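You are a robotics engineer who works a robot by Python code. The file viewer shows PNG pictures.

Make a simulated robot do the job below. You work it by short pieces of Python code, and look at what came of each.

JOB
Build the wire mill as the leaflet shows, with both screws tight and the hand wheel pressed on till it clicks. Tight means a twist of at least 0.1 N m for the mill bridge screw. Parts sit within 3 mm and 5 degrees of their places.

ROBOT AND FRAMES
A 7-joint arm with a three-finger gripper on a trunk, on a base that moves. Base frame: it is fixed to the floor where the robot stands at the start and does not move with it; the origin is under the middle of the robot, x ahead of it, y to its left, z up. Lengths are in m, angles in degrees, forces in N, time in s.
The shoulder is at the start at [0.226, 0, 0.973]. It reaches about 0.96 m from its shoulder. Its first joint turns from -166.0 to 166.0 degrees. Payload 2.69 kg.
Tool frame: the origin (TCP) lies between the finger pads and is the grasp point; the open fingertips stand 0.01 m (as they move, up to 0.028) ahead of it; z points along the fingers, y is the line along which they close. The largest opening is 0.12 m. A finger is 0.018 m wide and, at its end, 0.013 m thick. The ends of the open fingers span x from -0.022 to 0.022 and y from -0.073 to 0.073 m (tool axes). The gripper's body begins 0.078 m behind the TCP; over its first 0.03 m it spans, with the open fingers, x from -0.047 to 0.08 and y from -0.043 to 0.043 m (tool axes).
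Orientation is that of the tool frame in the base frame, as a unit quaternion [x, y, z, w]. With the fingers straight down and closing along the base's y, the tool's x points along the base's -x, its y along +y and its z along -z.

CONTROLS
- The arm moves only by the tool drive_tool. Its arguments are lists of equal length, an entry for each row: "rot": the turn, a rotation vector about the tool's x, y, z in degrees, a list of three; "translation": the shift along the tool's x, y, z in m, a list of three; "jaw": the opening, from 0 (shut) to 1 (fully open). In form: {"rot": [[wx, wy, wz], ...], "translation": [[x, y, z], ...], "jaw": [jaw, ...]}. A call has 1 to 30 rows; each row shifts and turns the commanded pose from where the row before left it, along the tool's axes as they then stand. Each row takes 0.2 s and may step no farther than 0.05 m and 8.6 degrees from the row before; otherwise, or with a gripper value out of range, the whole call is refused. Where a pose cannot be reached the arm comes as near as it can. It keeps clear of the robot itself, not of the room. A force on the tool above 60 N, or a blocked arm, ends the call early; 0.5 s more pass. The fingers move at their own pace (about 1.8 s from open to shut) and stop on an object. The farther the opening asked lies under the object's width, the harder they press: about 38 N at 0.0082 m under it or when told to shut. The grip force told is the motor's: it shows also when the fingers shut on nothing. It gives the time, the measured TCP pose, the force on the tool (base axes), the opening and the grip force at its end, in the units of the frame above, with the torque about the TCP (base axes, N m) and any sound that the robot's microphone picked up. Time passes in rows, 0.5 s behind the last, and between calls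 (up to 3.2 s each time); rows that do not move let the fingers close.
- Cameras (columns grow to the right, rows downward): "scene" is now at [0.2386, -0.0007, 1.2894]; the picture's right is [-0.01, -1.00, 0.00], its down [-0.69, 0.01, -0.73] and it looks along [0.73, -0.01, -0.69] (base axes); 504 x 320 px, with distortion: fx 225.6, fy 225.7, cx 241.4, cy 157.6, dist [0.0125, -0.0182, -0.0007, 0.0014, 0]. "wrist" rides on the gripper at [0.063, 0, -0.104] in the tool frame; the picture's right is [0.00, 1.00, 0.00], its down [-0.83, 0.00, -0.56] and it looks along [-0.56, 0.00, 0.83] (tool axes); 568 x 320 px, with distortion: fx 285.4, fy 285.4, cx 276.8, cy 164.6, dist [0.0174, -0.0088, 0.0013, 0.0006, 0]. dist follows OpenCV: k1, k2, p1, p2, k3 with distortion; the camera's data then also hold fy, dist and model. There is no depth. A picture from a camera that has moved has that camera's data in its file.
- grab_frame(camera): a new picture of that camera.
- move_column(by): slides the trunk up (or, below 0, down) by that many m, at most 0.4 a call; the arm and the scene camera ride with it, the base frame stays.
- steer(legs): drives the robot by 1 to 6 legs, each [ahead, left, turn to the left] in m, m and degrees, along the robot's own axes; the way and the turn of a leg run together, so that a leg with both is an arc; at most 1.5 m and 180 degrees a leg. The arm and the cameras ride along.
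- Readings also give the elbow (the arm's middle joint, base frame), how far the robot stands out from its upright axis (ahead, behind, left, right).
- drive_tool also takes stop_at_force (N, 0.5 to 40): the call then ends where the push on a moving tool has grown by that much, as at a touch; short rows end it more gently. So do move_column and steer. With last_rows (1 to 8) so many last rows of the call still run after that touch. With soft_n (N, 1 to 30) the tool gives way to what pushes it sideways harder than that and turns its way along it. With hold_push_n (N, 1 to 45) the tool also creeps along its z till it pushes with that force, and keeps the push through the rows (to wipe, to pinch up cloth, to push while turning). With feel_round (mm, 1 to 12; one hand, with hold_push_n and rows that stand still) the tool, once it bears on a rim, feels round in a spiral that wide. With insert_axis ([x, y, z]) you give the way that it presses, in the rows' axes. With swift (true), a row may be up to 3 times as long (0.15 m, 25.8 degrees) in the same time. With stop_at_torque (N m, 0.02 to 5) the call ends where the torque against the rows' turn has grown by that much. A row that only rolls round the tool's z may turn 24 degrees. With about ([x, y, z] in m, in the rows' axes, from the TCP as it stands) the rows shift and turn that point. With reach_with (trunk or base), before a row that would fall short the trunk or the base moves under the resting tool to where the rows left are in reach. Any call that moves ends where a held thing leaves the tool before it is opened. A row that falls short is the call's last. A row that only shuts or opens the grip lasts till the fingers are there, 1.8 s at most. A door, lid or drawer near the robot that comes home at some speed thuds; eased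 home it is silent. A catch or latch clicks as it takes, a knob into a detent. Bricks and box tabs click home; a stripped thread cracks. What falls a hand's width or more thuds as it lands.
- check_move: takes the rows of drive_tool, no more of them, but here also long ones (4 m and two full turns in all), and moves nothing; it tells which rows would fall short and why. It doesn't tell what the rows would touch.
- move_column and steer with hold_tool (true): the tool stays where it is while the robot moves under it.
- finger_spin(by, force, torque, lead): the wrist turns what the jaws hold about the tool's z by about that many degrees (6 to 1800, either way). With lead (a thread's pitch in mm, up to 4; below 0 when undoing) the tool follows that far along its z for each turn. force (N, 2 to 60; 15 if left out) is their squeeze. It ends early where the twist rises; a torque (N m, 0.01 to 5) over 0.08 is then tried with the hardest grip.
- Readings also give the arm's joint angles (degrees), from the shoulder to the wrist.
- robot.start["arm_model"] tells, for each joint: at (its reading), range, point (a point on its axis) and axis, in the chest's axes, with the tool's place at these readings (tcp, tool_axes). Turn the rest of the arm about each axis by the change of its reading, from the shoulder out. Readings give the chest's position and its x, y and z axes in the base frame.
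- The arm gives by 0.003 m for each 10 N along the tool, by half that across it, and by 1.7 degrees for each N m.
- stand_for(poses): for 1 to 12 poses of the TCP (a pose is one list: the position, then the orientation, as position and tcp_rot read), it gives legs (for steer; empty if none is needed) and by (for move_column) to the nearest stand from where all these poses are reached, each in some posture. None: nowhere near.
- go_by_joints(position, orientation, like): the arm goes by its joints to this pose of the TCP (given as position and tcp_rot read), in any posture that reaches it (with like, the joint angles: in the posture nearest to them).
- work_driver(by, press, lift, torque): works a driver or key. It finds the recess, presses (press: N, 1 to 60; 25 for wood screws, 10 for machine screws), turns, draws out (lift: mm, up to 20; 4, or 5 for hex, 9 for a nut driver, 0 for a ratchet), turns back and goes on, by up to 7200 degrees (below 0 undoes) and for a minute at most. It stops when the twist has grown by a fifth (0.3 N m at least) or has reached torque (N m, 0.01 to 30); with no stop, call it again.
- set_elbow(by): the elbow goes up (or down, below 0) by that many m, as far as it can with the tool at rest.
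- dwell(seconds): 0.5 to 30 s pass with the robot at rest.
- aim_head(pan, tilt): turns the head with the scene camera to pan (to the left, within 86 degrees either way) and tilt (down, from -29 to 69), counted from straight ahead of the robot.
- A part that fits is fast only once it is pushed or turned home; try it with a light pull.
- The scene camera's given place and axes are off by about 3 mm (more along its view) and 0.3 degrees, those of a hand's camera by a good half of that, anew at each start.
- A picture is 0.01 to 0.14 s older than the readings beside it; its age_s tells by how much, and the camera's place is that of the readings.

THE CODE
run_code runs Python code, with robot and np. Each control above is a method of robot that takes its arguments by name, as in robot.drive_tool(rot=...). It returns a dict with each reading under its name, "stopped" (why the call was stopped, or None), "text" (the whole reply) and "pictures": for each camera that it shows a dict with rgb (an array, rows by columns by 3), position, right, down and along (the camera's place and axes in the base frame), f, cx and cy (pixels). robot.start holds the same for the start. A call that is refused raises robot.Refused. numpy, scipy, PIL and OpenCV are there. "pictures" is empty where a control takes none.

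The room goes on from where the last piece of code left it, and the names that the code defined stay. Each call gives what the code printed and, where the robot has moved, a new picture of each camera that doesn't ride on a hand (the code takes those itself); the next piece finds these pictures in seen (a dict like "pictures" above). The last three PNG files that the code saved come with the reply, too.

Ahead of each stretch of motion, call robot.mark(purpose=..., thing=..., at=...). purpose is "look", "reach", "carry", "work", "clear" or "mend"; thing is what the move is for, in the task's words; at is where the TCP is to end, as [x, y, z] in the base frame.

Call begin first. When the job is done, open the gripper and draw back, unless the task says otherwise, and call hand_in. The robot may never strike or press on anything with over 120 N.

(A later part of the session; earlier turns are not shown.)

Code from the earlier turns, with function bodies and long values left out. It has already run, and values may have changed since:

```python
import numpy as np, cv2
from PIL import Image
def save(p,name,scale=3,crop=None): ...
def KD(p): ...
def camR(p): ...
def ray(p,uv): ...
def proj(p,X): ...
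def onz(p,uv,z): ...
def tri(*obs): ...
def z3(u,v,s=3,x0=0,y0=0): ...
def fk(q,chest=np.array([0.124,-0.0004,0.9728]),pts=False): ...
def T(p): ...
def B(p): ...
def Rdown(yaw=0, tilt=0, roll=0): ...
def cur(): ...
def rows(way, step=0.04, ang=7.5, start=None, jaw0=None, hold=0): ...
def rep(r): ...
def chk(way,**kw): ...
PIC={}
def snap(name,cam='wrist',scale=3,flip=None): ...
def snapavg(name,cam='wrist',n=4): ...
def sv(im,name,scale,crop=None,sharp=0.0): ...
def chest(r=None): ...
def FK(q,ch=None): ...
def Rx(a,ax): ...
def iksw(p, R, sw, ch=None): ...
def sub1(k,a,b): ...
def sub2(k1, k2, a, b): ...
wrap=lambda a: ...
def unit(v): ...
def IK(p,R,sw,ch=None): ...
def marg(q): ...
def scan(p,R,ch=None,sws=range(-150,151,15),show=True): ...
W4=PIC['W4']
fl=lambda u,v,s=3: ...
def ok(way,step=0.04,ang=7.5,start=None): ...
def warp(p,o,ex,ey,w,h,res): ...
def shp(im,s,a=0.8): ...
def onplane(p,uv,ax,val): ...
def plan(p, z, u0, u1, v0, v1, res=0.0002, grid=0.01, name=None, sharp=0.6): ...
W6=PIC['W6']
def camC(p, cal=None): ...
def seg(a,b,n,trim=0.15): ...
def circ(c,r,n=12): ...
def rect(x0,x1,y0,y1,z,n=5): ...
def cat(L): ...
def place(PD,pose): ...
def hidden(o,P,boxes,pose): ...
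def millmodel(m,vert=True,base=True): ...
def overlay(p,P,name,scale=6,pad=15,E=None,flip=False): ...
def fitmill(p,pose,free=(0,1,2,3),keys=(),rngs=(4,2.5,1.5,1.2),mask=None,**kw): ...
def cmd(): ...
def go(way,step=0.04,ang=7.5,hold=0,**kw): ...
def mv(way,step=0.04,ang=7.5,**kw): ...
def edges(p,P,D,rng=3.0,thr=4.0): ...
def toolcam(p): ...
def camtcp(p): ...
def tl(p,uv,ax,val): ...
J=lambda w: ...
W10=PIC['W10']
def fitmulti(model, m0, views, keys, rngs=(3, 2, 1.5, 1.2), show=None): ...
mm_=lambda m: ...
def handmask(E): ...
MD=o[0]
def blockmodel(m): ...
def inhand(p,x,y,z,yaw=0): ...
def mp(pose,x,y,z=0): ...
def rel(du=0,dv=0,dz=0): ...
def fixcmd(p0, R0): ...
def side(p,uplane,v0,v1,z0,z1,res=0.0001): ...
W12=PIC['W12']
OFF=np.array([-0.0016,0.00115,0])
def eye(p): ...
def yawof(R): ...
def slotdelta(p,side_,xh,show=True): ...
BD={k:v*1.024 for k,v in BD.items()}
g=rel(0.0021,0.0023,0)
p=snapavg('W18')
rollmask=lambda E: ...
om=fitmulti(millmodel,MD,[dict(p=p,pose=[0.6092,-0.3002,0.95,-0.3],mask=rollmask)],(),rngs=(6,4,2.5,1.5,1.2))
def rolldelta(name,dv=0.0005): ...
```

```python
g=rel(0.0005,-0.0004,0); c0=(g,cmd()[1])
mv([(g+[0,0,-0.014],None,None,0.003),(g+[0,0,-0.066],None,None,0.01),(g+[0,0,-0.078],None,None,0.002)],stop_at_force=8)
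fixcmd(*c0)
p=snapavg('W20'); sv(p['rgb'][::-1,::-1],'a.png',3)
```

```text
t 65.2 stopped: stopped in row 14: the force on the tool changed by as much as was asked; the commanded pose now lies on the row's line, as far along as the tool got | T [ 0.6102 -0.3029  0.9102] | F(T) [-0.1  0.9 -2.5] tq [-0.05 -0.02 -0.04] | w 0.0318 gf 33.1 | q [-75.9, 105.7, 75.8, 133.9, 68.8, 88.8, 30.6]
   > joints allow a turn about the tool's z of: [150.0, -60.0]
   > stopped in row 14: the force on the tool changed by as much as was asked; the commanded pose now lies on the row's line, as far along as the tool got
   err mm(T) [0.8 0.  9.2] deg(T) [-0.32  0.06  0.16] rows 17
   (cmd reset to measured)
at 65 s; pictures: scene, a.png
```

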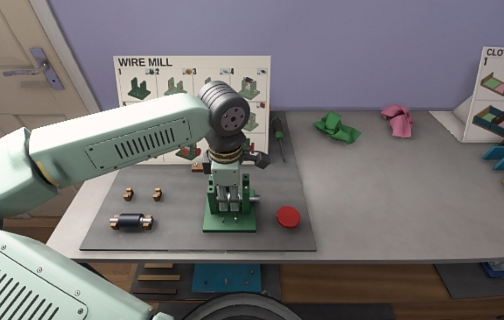

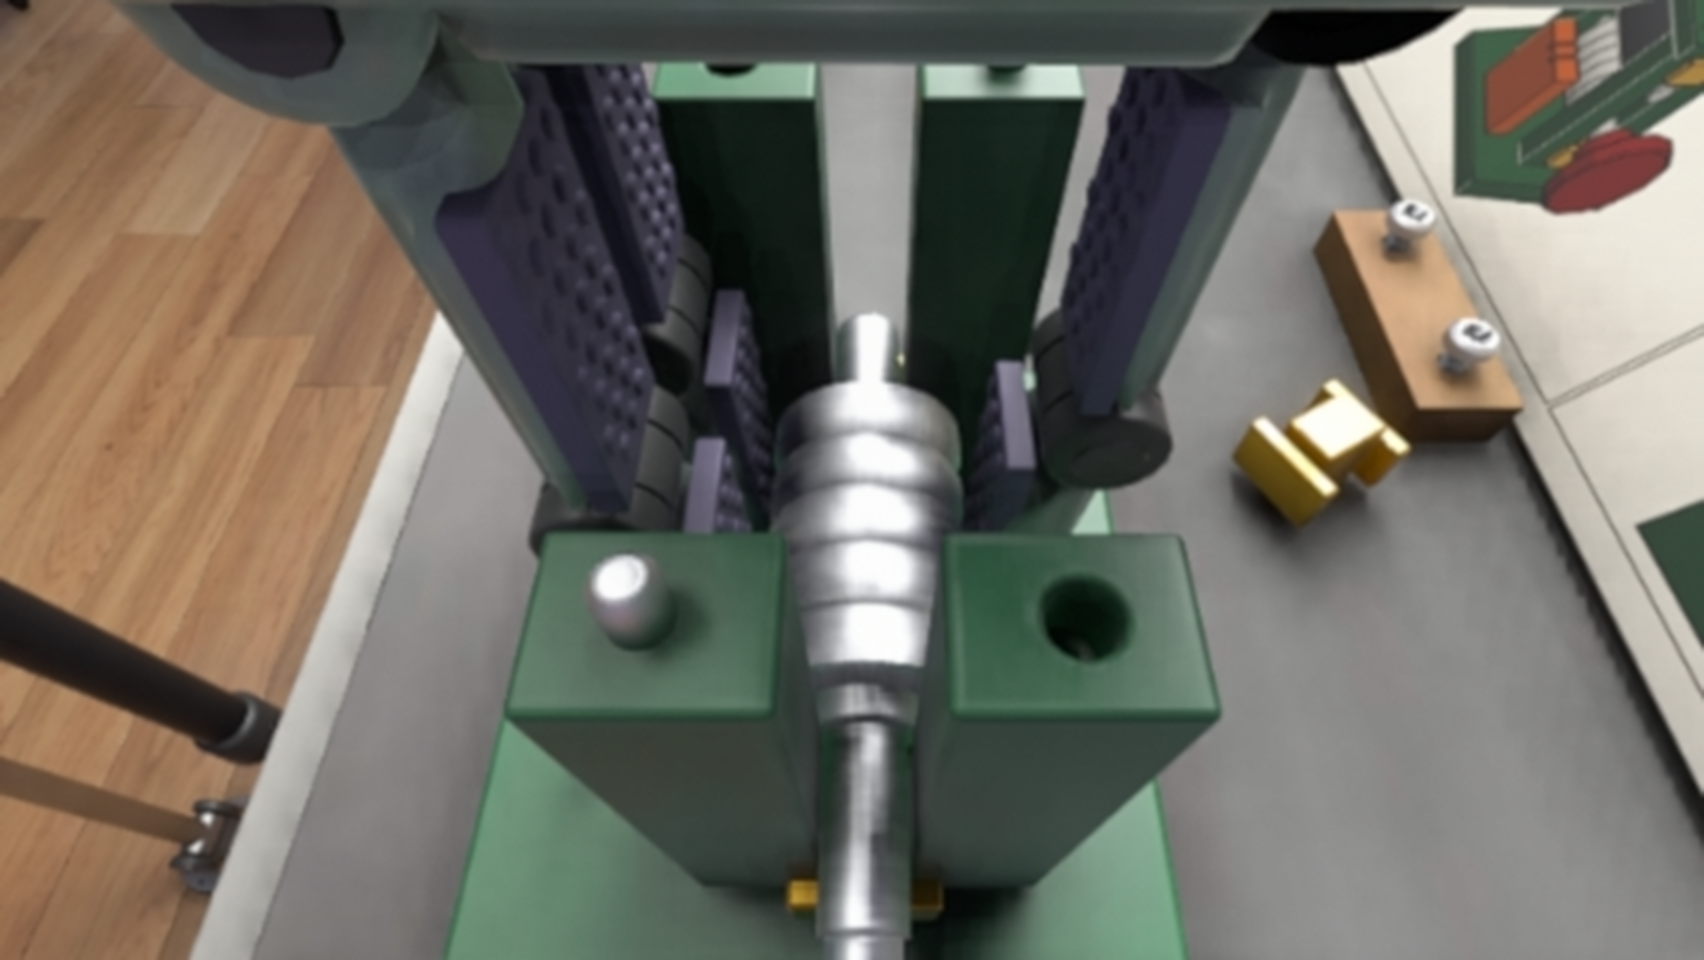

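```python
robot.mark(purpose='clear',thing='grooved roller',at=list(B([0.61,-0.302,0.997])))
go([(None,None,J(0.044))])
mv([(rel(0,0,0.088),None,None,0.03)])
robot.mark(purpose='reach',thing='plain roller',at=list(B([0.568,-0.072,0.886])))
mv([(B([0.585,-0.17,0.995]),None,J(0.05)),(B([0.568,-0.072,0.94]),Rdown(89.2),J(0.052))])
p=snapavg('W21'); print(T(eye(p)[0]),yawof(eye(p)[1]))
plan(p,0.868,0.53,0.60,-0.16,-0.01,res=0.0001,grid=0.005,name='b.png')
s=snapavg('S7','scene'); sv(s,'a.png',12,(180,160,290,245),0.6)
```

```text
t 65.8 stopped: None | T [ 0.6099 -0.303   0.9105] | F(T) [ 0.2 -0.4  0.3] tq [-0.03 -0.01  0.01] | w 0.0445 gf 0.0 | q [-76.0, 105.6, 75.8, 134.0, 68.8, 88.8, 30.6]
   > mean force: [0.01, 0.28, -0.73]
   > joints allow a turn about the tool's z of: [150.0, -60.0]
   err mm(T) [ 0.5 -0.1  0.3] deg(T) [-0.41  0.    0.16] rows 1
t 66.8 stopped: None | T [ 0.6083 -0.3051  0.9974] | F(T) [-0.9  0.5  0. ] tq [ 0.07 -0.02 -0.03] | w 0.0445 gf 0.0 | q [-76.1, 110.5, 64.1, 127.1, 57.8, 96.3, 32.7]
   > joints allow a turn about the tool's z of: [150.0, -20.0]
   err mm(T) [-1.1 -2.2 -0.8] deg(T) [-0.41  0.    0.  ] rows 3
t 68.8 stopped: None | T [ 0.5681 -0.0746  0.9408] | F(T) [ 0.5  0.3 -0.1] tq [-0.04  0.03 -0.01] | w 0.0525 gf 0.1 | q [-105.1, 100.4, 72.8, 122.0, 71.6, 98.7, 70.6]
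   > joints allow a turn about the tool's z of: [100.0, -70.0]
   err mm(T) [ 0.1 -2.6  0.8] deg(T) [-0.22  0.13  0.1 ] rows 7
[ 0.5669 -0.0727  0.9385] 89.39754303580541
at 69 s; pictures: scene, b.png, a.png
```

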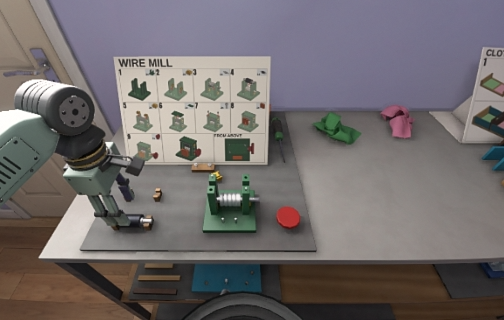

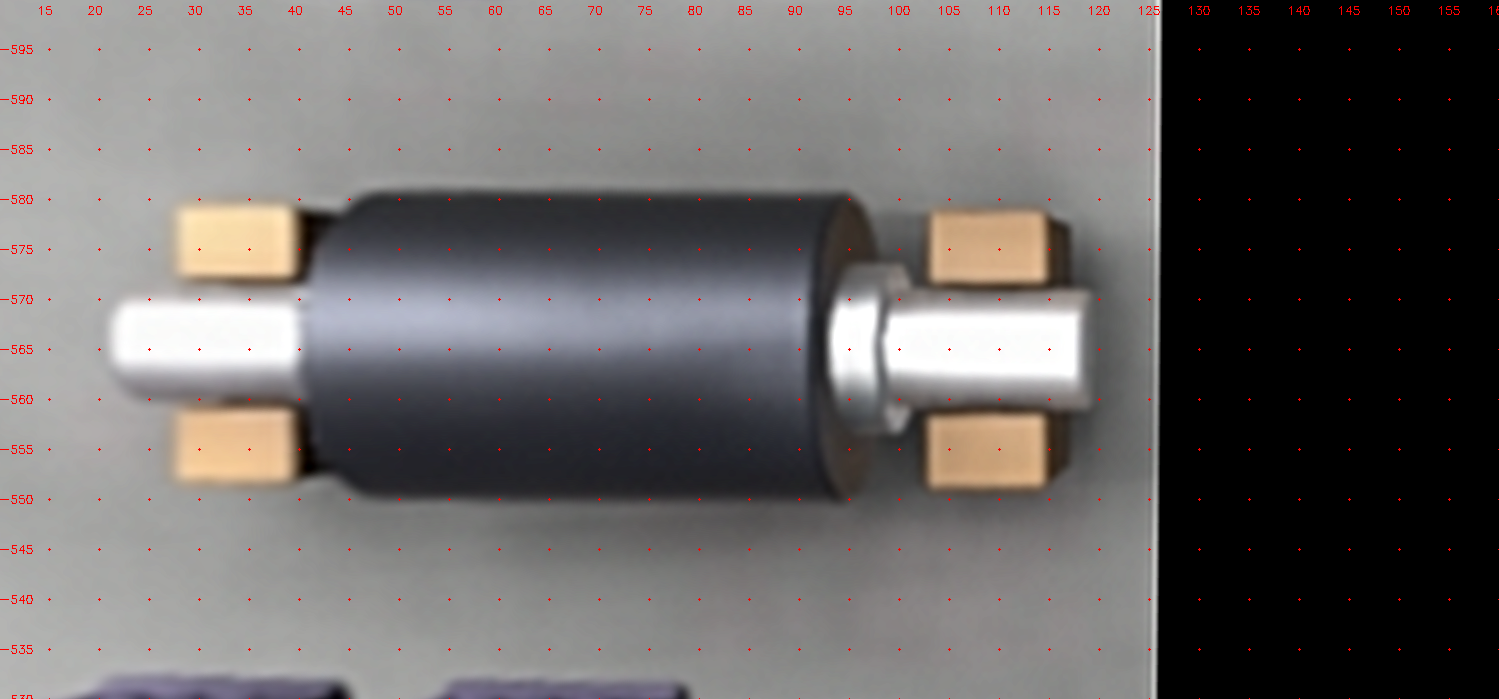

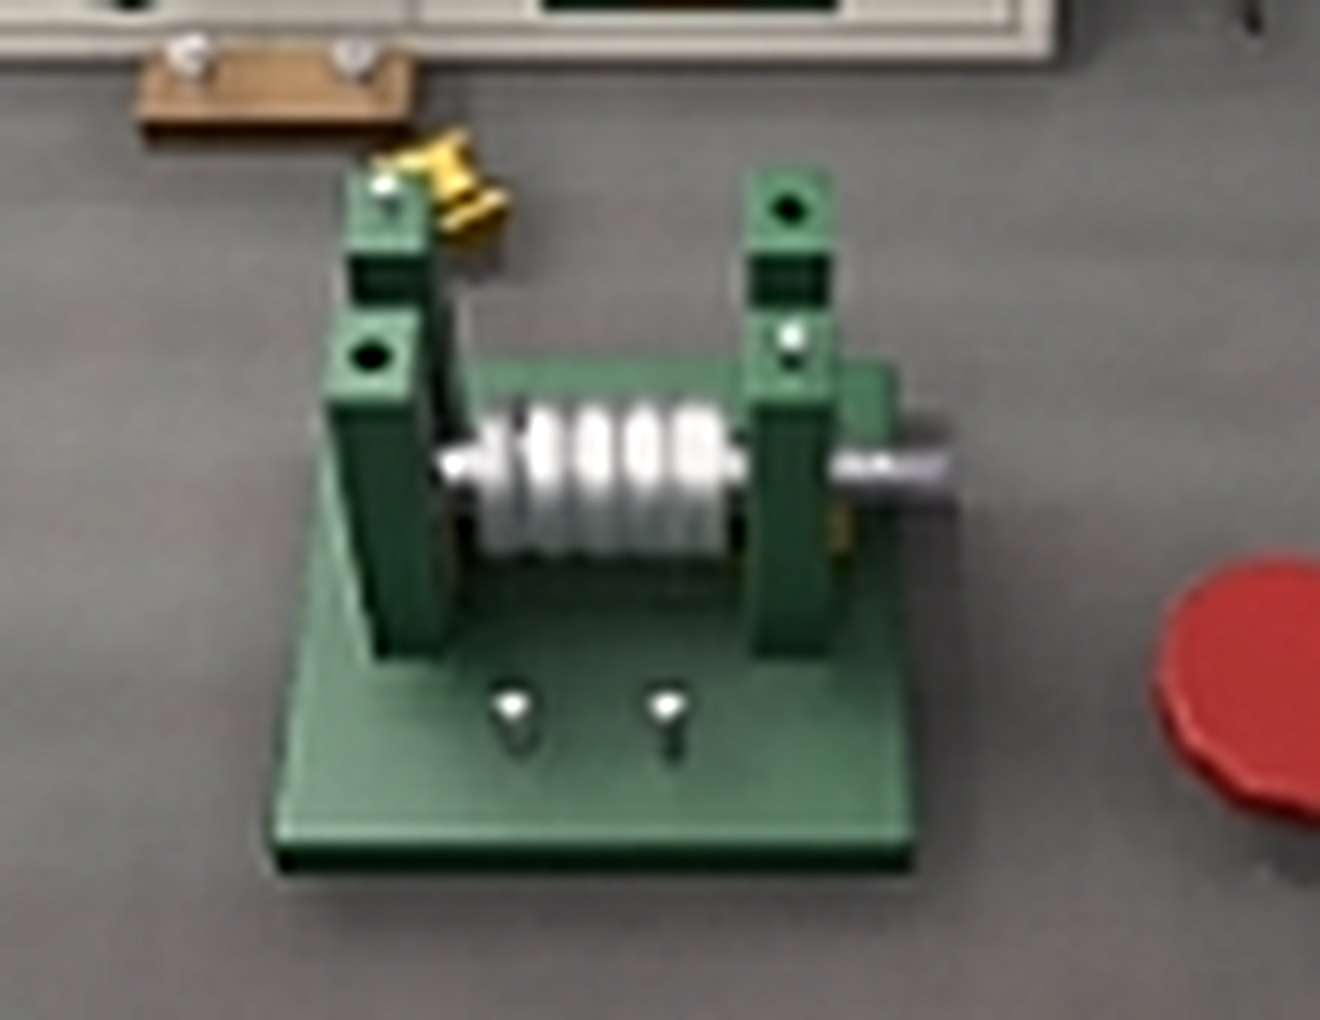

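```python
g=rel(-0.0015,0.0025,0)
mv([(np.r_[g[:2],0.903],Rdown(89.3),J(0.045),0.02),(np.r_[g[:2],0.887],None,None,0.008)])
go([(None,None,J(0.022))],hold=1)
p=snapavg('W22'); print(T(eye(p)[0]),yawof(eye(p)[1]))
plan(p,0.868,0.53,0.60,-0.16,-0.01,res=0.0001,grid=0.005,name='b.png')
```

```text
t 70.1 stopped: None | T [ 0.5643 -0.0717  0.8885] | F(T) [ 0.1 -0.  -0.5] tq [ 0.01 -0.01 -0.01] | w 0.0453 gf 0.1 | q [-106.2, 96.6, 79.0, 124.9, 78.0, 95.2, 70.6]
   > joints allow a turn about the tool's z of: [100.0, -140.0]
   err mm(T) [-2.2 -2.2  1.5] deg(T) [-0.22  0.13  0.  ] rows 4
t 71.2 stopped: None | T [ 0.5649 -0.0707  0.8876] | F(T) [ 3.7 -0.2  0.7] tq [ 0.02 -0.06  0.04] | w 0.0319 gf 33.4 | q [-106.2, 96.6, 79.0, 124.9, 78.1, 95.1, 70.5]
   > mean force: [1.71, 0.52, -0.13]
   > joints allow a turn about the tool's z of: [100.0, -140.0]
   err mm(T) [-1.6 -1.2  0.6] deg(T) [-0.25 -0.03  0.  ] rows 2
[ 0.5649 -0.0691  0.8873] 89.35350632000309
at 71 s; pictures: scene, b.png
```

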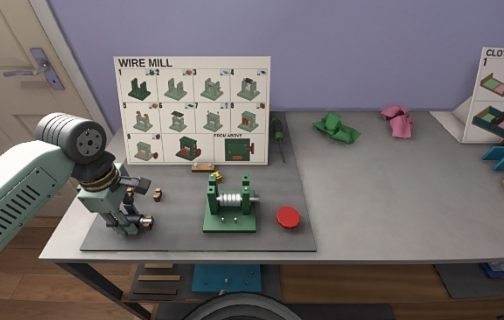

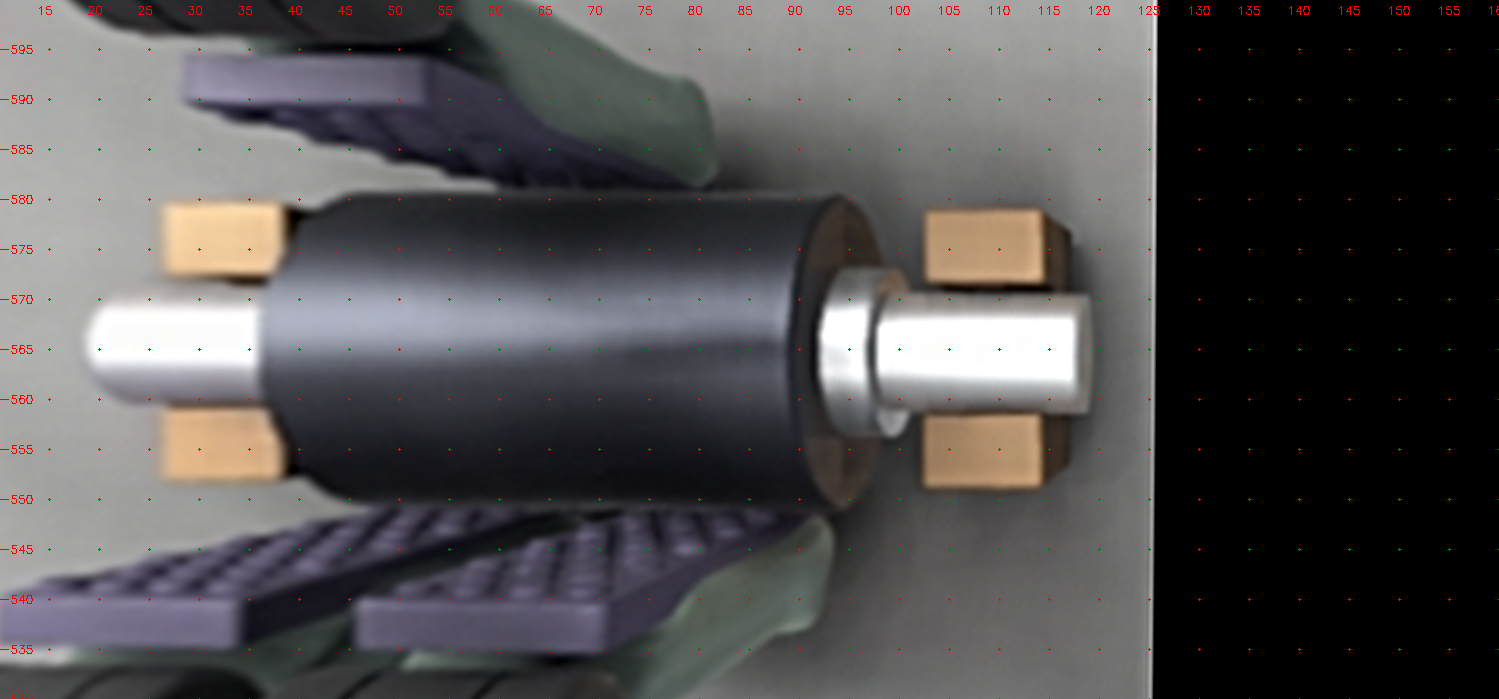

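```python
robot.mark(purpose='carry',thing='plain roller into the frame',at=list(B([0.61,-0.302,0.943])))
mv([(rel(0.0005,0,0.03),None,None,0.015),(B([0.58,-0.12,1.0]),None,None),(B([0.607,-0.28,1.004]),Rdown(89.4),None),(B([0.6094,-0.3015,0.999]),None,None,0.015),(B([0.6094,-0.3015,0.981]),None,None,0.009)])
d=rolldelta('W23',-0.0009)
```

```text
t 74.6 stopped: None | T [ 0.6093 -0.2998  0.9818] | F(T) [-0.3  0.1 -4.9] tq [0.02 0.   0.01] | w 0.0319 gf 34.0 | q [-76.8, 110.3, 66.3, 128.5, 59.3, 94.5, 33.2]
   > joints allow a turn about the tool's z of: [150.0, -20.0]
   err mm(T) [-0.1  1.7  0.8] deg(T) [-0.29  0.22 -0.1 ] rows 15
[array([ 0.6091, -0.3   ,  0.9487, -0.531 ])] 0.18 89.31078117224199 delta [  1.7215   0.7715 -31.8601]
at 75 s; pictures: scene, a.png
```

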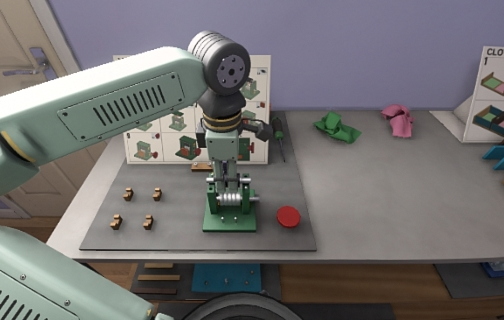

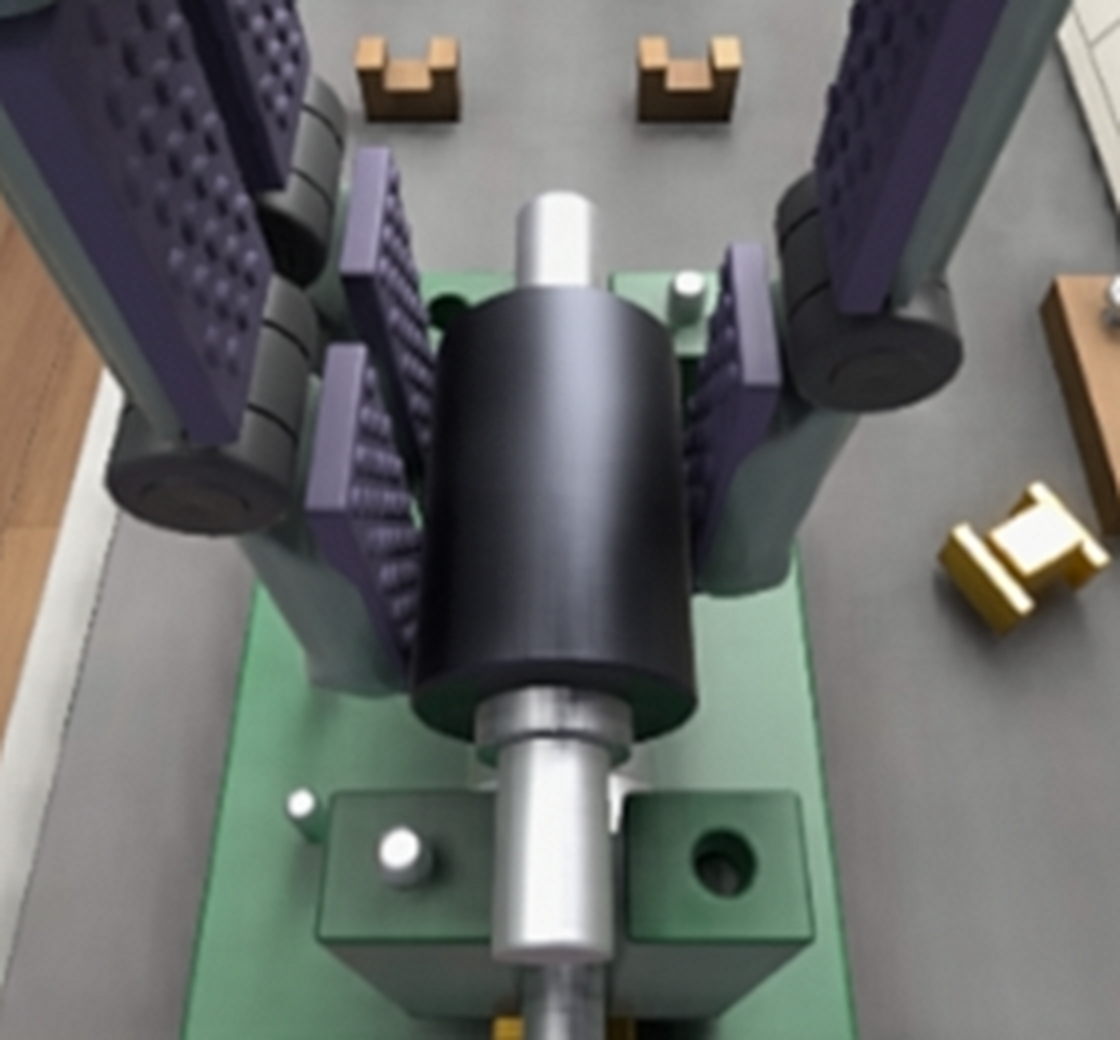

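```python
g=rel(0.0016,0.0006,0); c0=(g,cmd()[1])
mv([(g+[0,0,-0.004],None,None,0.004),(g+[0,0,-0.018],None,None,0.003),(g+[0,0,-0.033],None,None,0.005),(g+[0,0,-0.045],None,None,0.002)],stop_at_force=8)
fixcmd(*c0)
p=snapavg('W24'); sv(p['rgb'][::-1,::-1],'a.png',3)
```

```text
t 78.1 stopped: stopped in row 15: the force on the tool changed by as much as was asked; the commanded pose now lies on the row's line, as far along as the tool got | T [ 0.6096 -0.3015  0.9428] | F(T) [-2.2 -0.6 -2.6] tq [ 0.04  0.04 -0.06] | w 0.0315 gf 33.6 | q [-76.4, 108.1, 71.3, 131.3, 64.0, 91.3, 32.1]
   > joints allow a turn about the tool's z of: [150.0, -30.0]
   > stopped in row 15: the force on the tool changed by as much as was asked; the commanded pose now lies on the row's line, as far along as the tool got
   err mm(T) [-1.4 -0.6  6.8] deg(T) [-0.03  0.25  0.22] rows 16
   (cmd reset to measured)
at 78 s; pictures: scene, a.png
```

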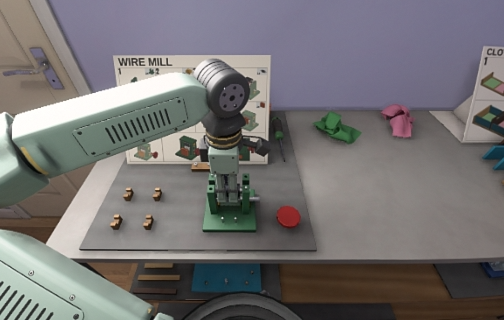

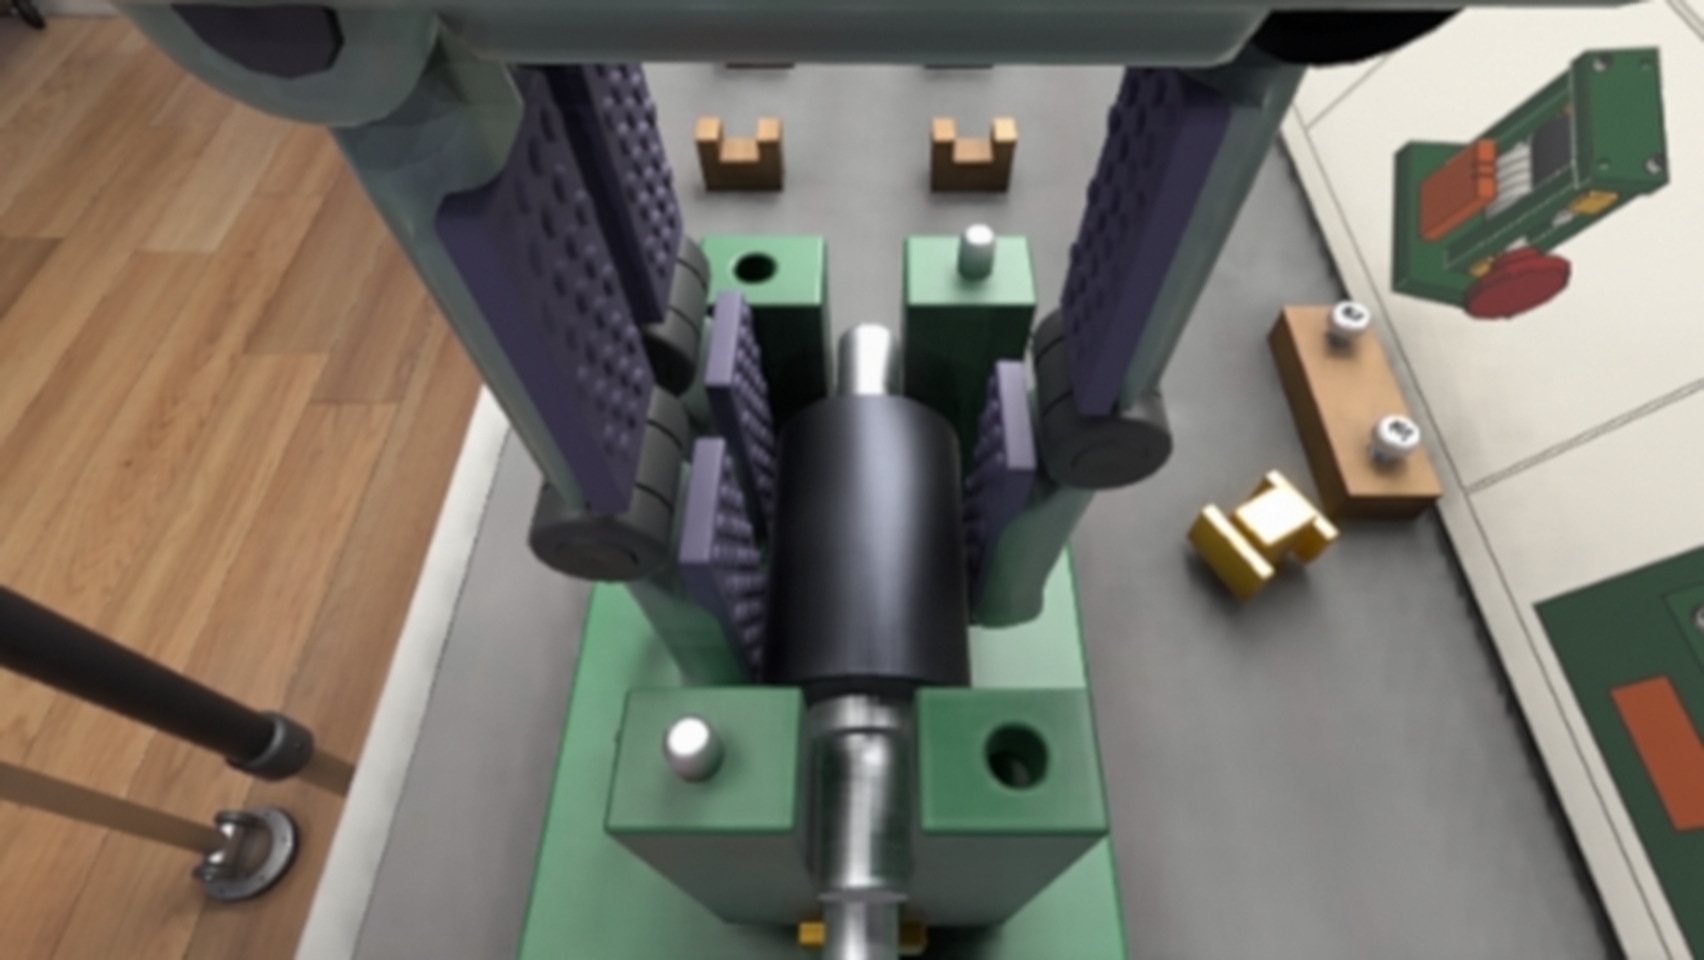

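```python
W20=PIC['W20'];W24=PIC['W24'];W13=PIC['W13']
for q in (W20,W24,W10):
    o=fitmulti(blockmodel,BD,[dict(p=q,pose=[0.708,-0.260,0.866,119.5])],(),rngs=(5,3,2,1.5)); print(o[1],o[2])
for n,obs in [('holder top FR',[(W20,fl(1419,409)),(W24,fl(1347,495)),(W6,fl(1206,531)),(W4,fl(520,762))]),('holder top FL',[(W20,fl(1335,211)),(W24,fl(1286,306)),(W12,fl(1027,626)),(W6,fl(1160,380))]),('holder BL',[(W12,fl(1139,606)),(W13,fl(190*3+1072*.6,300+351*.6)),(W4,fl(40*3+1200/3,175*3+350/3))]),('scr L',[(W20,fl(1411,212)),(W24,fl(1350,315)),(W12,fl(1112,655)),(W6,fl(1206,387))]),('scr R',[(W20,fl(1476,333)),(W24,fl(1398,432)),(W12,fl(1182,890))])]:
    X,e=tri(*obs); print(n,T(X),e)
a=plan(W24,0.8615,0.68,0.775,-0.295,-0.18,res=0.00014,grid=0.005); b=plan(W10,0.8615,0.68,0.775,-0.295,-0.18,res=0.00014,grid=0.005)
Image.fromarray(np.hstack([a,b])).save('a.png')
```

```text
[array([  0.7095,  -0.2578,   0.8631, 118.7991])] 0.3
[array([  0.7174,  -0.2502,   0.8469, 118.0363])] 0.74
[array([  0.711 ,  -0.2626,   0.8641, 118.954 ])] 0.13
holder top FR [ 0.7358 -0.2454  0.8527] [[0.7, -0.6], [-1.1, 1.0], [-0.4, 1.0], [0.2, -1.4]]
holder top FL [ 0.7323 -0.1845  0.8599] [[-0.7, -0.0], [-0.0, 0.3], [-1.5, -0.4], [1.3, -0.0]]
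holder BL [ 0.7573 -0.1822  0.8575] [[-1.5, -0.3], [0.6, 1.5], [0.3, -0.6]]
scr L [ 0.7445 -0.1952  0.8677] [[-0.7, -0.8], [-0.4, 0.7], [-0.6, -0.1], [1.1, -0.0]]
scr R [ 0.7439 -0.2359  0.868 ] [[0.4, -0.9], [-0.2, 1.0], [-0.1, -0.4]]
at 78 s; pictures: a.png
```

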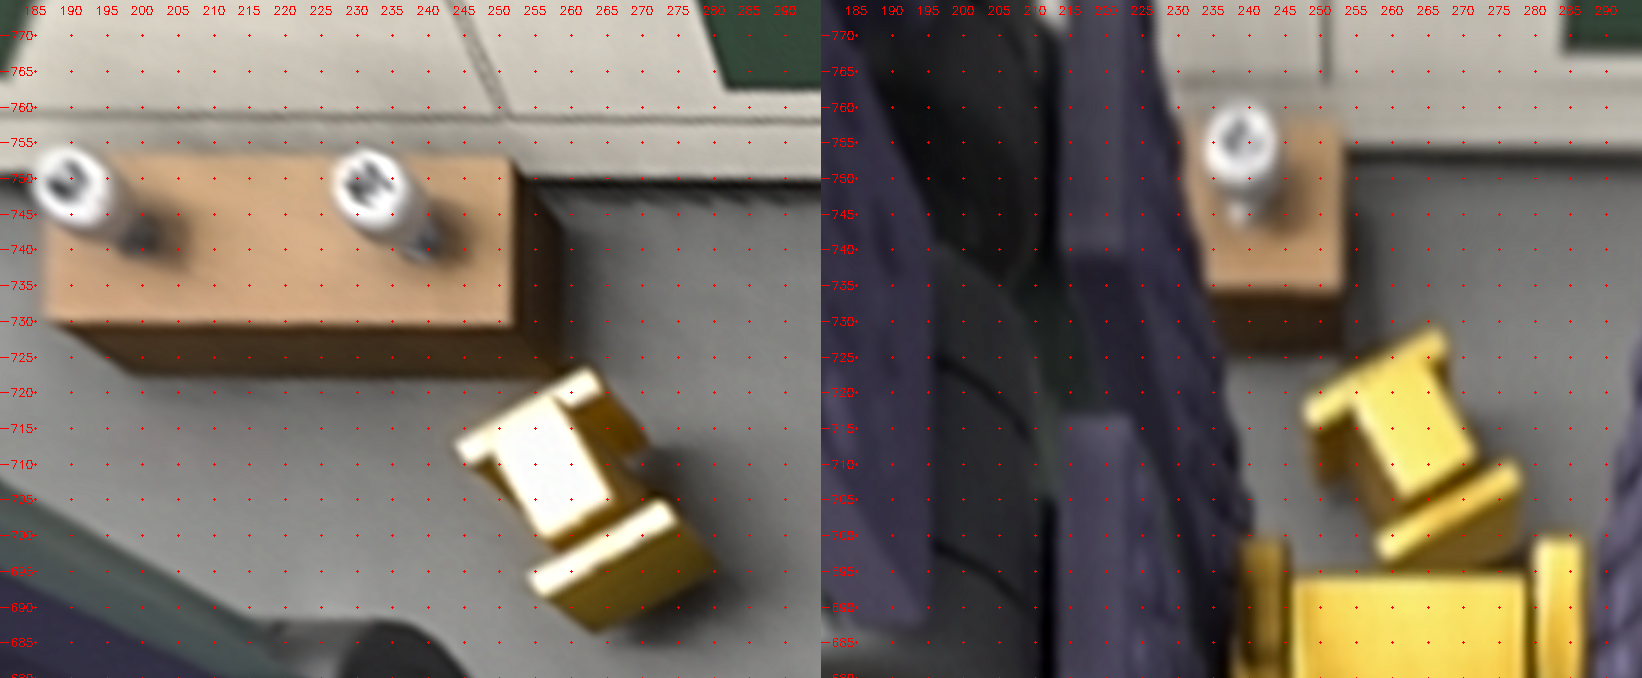

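```python
robot.mark(purpose='clear',thing='plain roller',at=list(B([0.61,-0.302,0.997])))
go([(None,None,J(0.042))])
mv([(rel(0,0,0.054),None,None,0.027)])
robot.mark(purpose='reach',thing='third brass bearing block',at=list(B([0.71,-0.262,0.885])))
mv([(B([0.70,-0.266,0.99]),Rdown(112),J(0.036)),(B([0.7095,-0.2615,0.915]),Rdown(119),J(0.033),0.026)])
p=snapavg('W25'); sv(p['rgb'][::-1,::-1],'a.png',4,(150,60,450,320),0.5)
o=fitmulti(blockmodel,BD,[dict(p=p,pose=[0.707,-0.259,0.864,119])],(),rngs=(6,4,3,2,1.5)); e,eR=eye(p); print(o[1],o[2],T(e),yawof(eR),'delta',(o[1][0][:3]-T(e))*1000); overlay(p,o[3][0],'b.png',10,flip=True)
```

```text
t 78.7 stopped: None | T [ 0.6118 -0.3016  0.9433] | F(T) [-0.6 -0.6  0.7] tq [-0.03  0.03 -0.04] | w 0.0422 gf 0.0 | q [-76.3, 108.1, 71.4, 131.1, 64.1, 91.3, 32.2]
   > mean force: [-0.21, -0.28, -0.67]
   > joints allow a turn about the tool's z of: [150.0, -30.0]
   err mm(T) [ 0.8 -0.7  0.5] deg(T) [-0.09  0.35  0.22] rows 1
t 79.6 stopped: None | T [ 0.6106 -0.3005  0.9971] | F(T) [-0.1  0.5  0. ] tq [-0.01 -0.03 -0.01] | w 0.0422 gf 0.2 | q [-76.4, 111.1, 64.5, 126.6, 57.7, 96.1, 33.5]
   > joints allow a turn about the tool's z of: [150.0, -10.0]
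   err mm(T) [-0.4  0.4  0.3] deg(T) [-0.19  0.29  0.22] rows 2
t 81.4 stopped: None | T [ 0.7085 -0.2626  0.9168] | F(T) [0.2 0.7 0.5] tq [-0.03  0.03  0.01] | w 0.0332 gf 0.0 | q [-69.5, 106.9, 82.5, 114.6, 71.4, 89.4, 14.6]
   > joints allow a turn about the tool's z of: [160.0, -110.0]
   err mm(T) [-1.  -1.1  1.8] deg(T) [-0.25  0.07  0.16] rows 7
[array([  0.7074,  -0.2603,   0.8634, 119.2137])] 0.36 [ 0.7064 -0.2625  0.9159] 119.06377296805302 delta [  1.0314   2.1922 -52.5569]
at 81 s; pictures: scene, a.png, b.png
```

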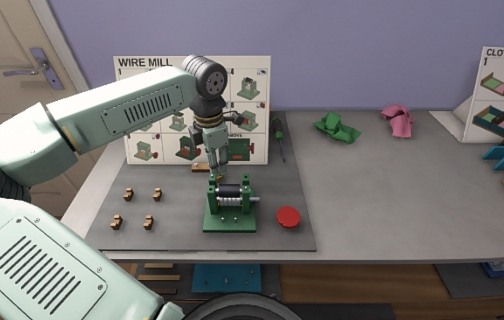

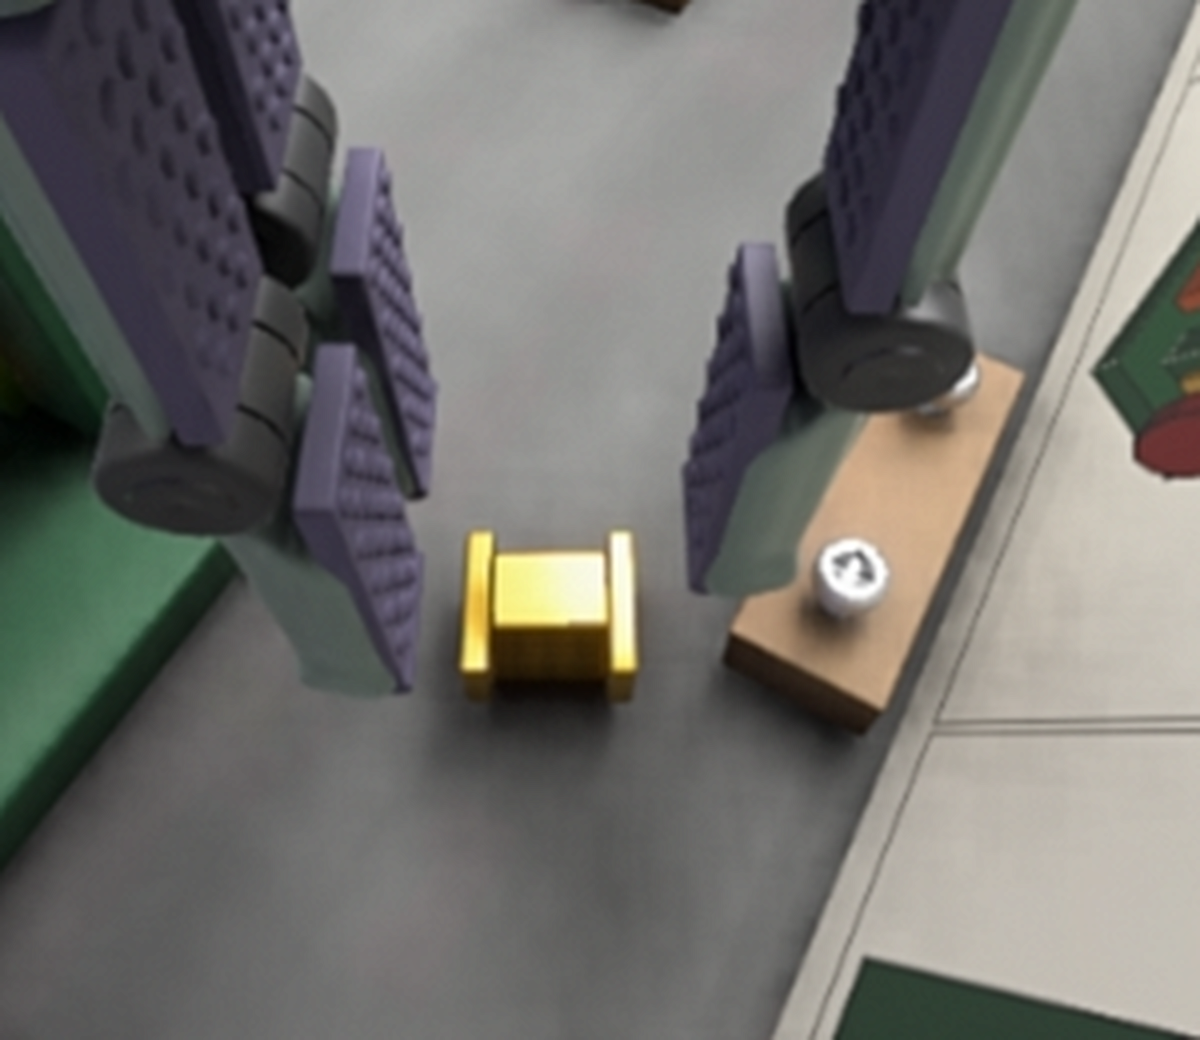

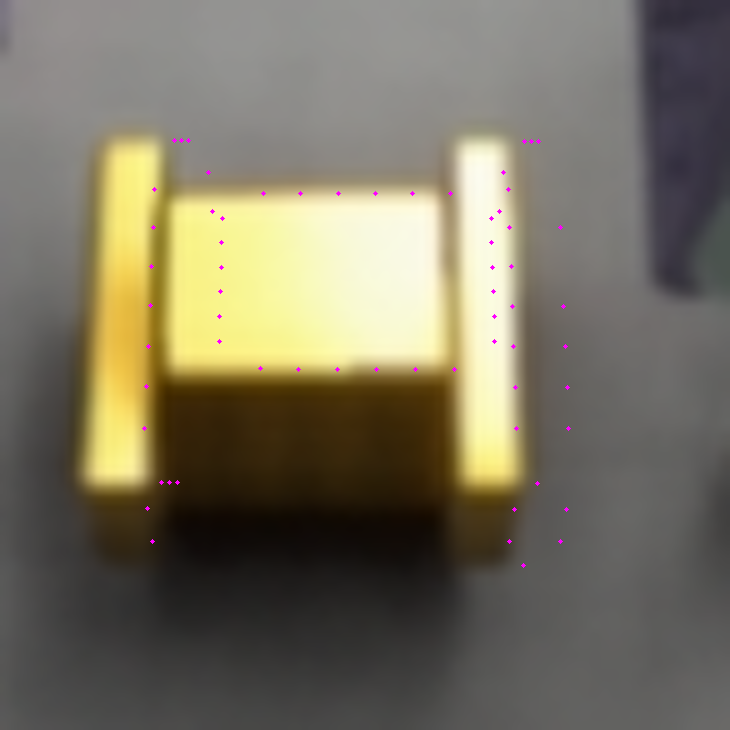

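```python
o=fitmulti(blockmodel,BD,[dict(p=p,pose=[0.7048,-0.2617,0.8634,119.2])],(),rngs=(2,2,1.5)); d=o[1][0][:3]-T(e); print(o[1],o[2],'delta',d*1000)
g=rel(d[0]-0.0005,d[1]-0.0003,0); zt_=cmd()[0][2]+d[2]+0.0225; print(zt_)
c0=(g,cmd()[1])
r=mv([(np.r_[g[:2],zt_+0.01],None,J(0.031),0.01),(np.r_[g[:2],zt_],None,None,0.005)],stop_at_force=4)
if not r['stopped']:
    go([(None,None,J(0.017))],hold=1)
p=snapavg('W26'); sv(p['rgb'][::-1,::-1],'a.png',5,(190,100,440,300),0.5)
o=fitmulti(blockmodel,BD,[dict(p=p,pose=inhand(p,-0.0016,0.0011,0.0225))],(),rngs=(3,2,1.5)); tp,tR=camtcp(p); print(o[1],o[2],tR.T@(B(o[1][0][:3])-tp)); overlay(p,o[3][0],'b.png',10,flip=True)
```

```text
[array([  0.7048,  -0.2617,   0.8632, 119.2538])] 0.14 delta [ -1.5589   0.7149 -52.7181]
0.8847818748603118
t 83.4 stopped: stopped in row 5: the force on the tool changed by as much as was asked; the commanded pose now lies on the row's line, as far along as the tool got | T [ 0.7073 -0.2614  0.8897] | F(T) [-0.6 -0.4  0. ] tq [-0.02  0.01  0.02] | w 0.0314 gf 0.0 | q [-69.8, 105.2, 85.2, 116.4, 74.2, 87.3, 13.8]
   > joints allow a turn about the tool's z of: [160.0, -130.0]
   > stopped in row 5: the force on the tool changed by as much as was asked; the commanded pose now lies on the row's line, as far along as the tool got
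   err mm(T) [-0.1 -0.4  4.9] deg(T) [-0.16 -0.01  0.16] rows 5
   (cmd reset to measured)
[array([  0.7041,  -0.2594,   0.8618, 119.3618])] 0.19 [-0.002  -0.0002  0.0269]
at 83 s; pictures: scene, a.png, b.png
```

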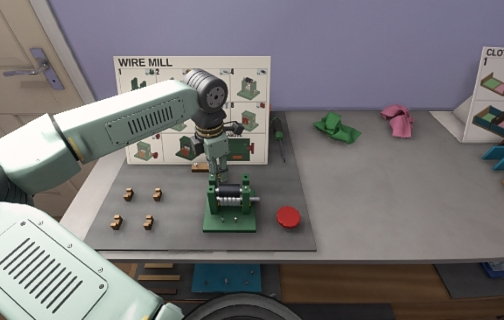

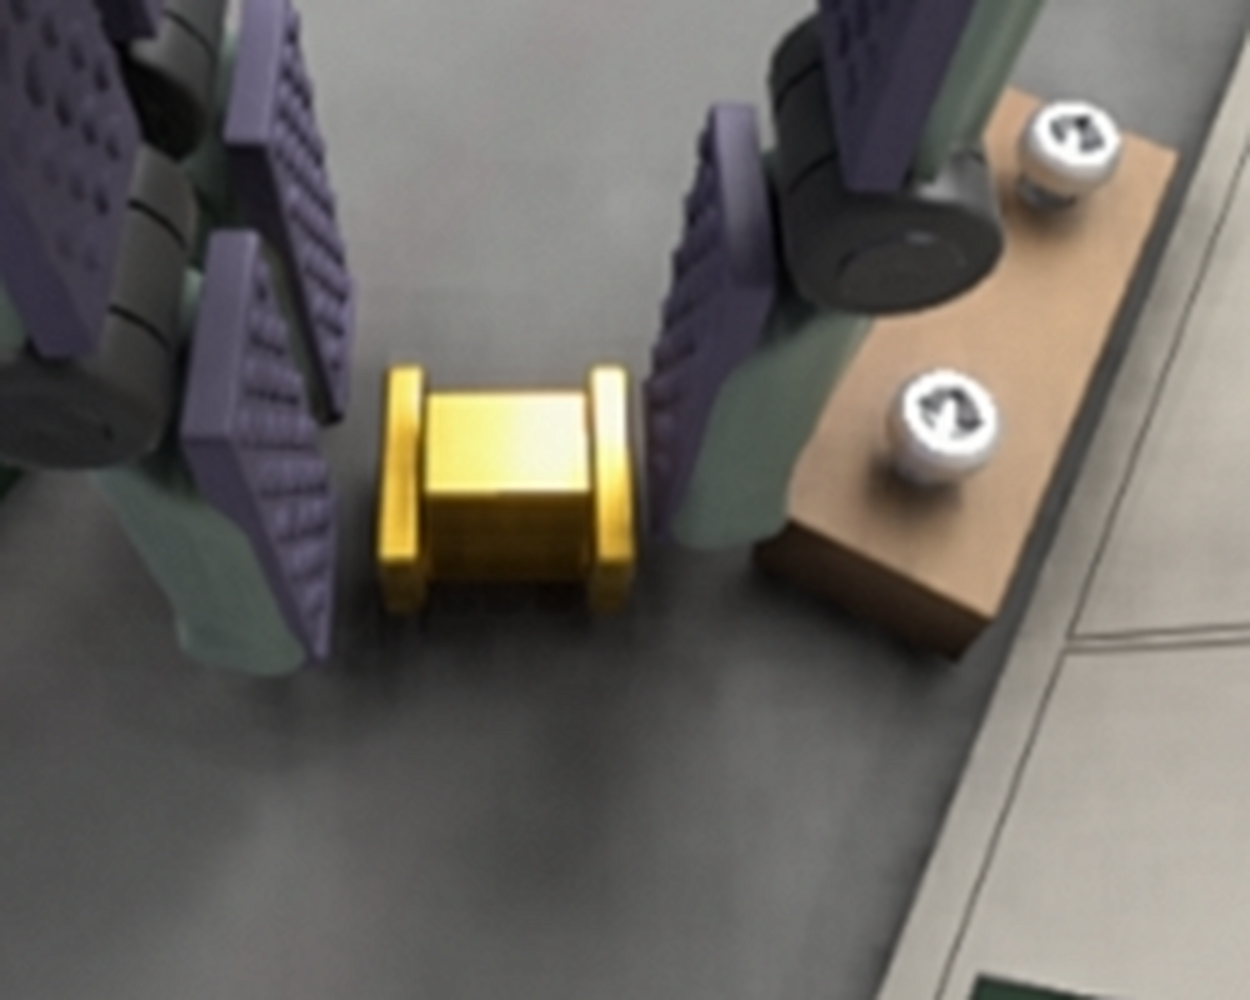

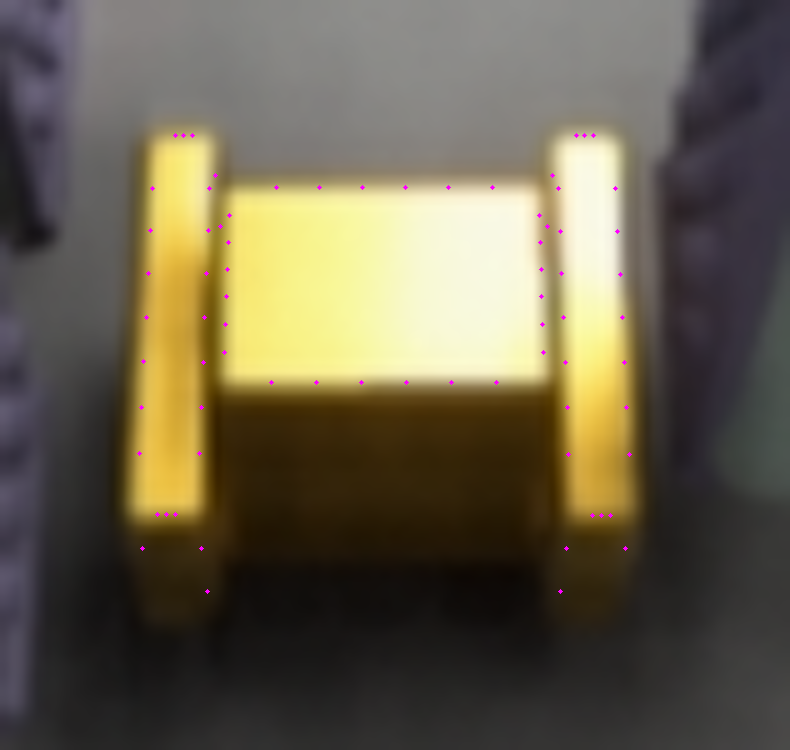

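```python
W26=PIC['W26'];W25=PIC['W25']
def fc(u,v,s,x0,y0): 
    a,b=z3(u,v,s,x0,y0); return (567-a,319-b)
for top,bot in [((788,520),(757,555)),((995,615),(957,658))]:
    b=tl(W26,fc(*bot,5,190,100),2,0.0454); t=tl(W26,fc(*top,5,190,100),1,b[1]); t2=tl(W26,fc(*top,5,190,100),0,b[0]); print((b-OFF)*1000,(t-OFF)*1000,(t2-OFF)*1000)
for uv in [(648,385),(655,540),(700,548),(778,520),(783,480),(355,285),(335,420),(335,505),(322,660),(185,640)]: print(uv,(tl(W26,fc(*uv,5,190,100),2,0.027)-OFF)*1000)
sv(W26['rgb'][::-1,::-1],'a.png',16,(300,150,380,235),0.8)
```

```text
[  2.1367 -29.2521  45.4   ] [  6.0335 -29.2521  27.2108] [  2.1367 -31.1219  35.9411]
[ 13.6902 -49.4561  45.4   ] [ 14.0709 -49.4561  31.5466] [ 13.6902 -49.8201  32.5679]
(648, 385) [ -9.0929 -16.14    27.    ]
(655, 540) [  8.318  -15.9259  27.    ]
(700, 548) [  9.1319 -20.2837  27.    ]
(778, 520) [  6.1331 -28.2175  27.    ]
(783, 480) [  1.7829 -29.1668  27.    ]
(355, 285) [-21.4948  15.4009  27.    ]
(335, 420) [-4.7886 16.4239 27.    ]
(335, 505) [ 4.7434 15.7515 27.    ]
(322, 660) [20.463  15.8508 27.    ]
(185, 640) [18.5947 28.8785 27.    ]
at 83 s; pictures: a.png
```

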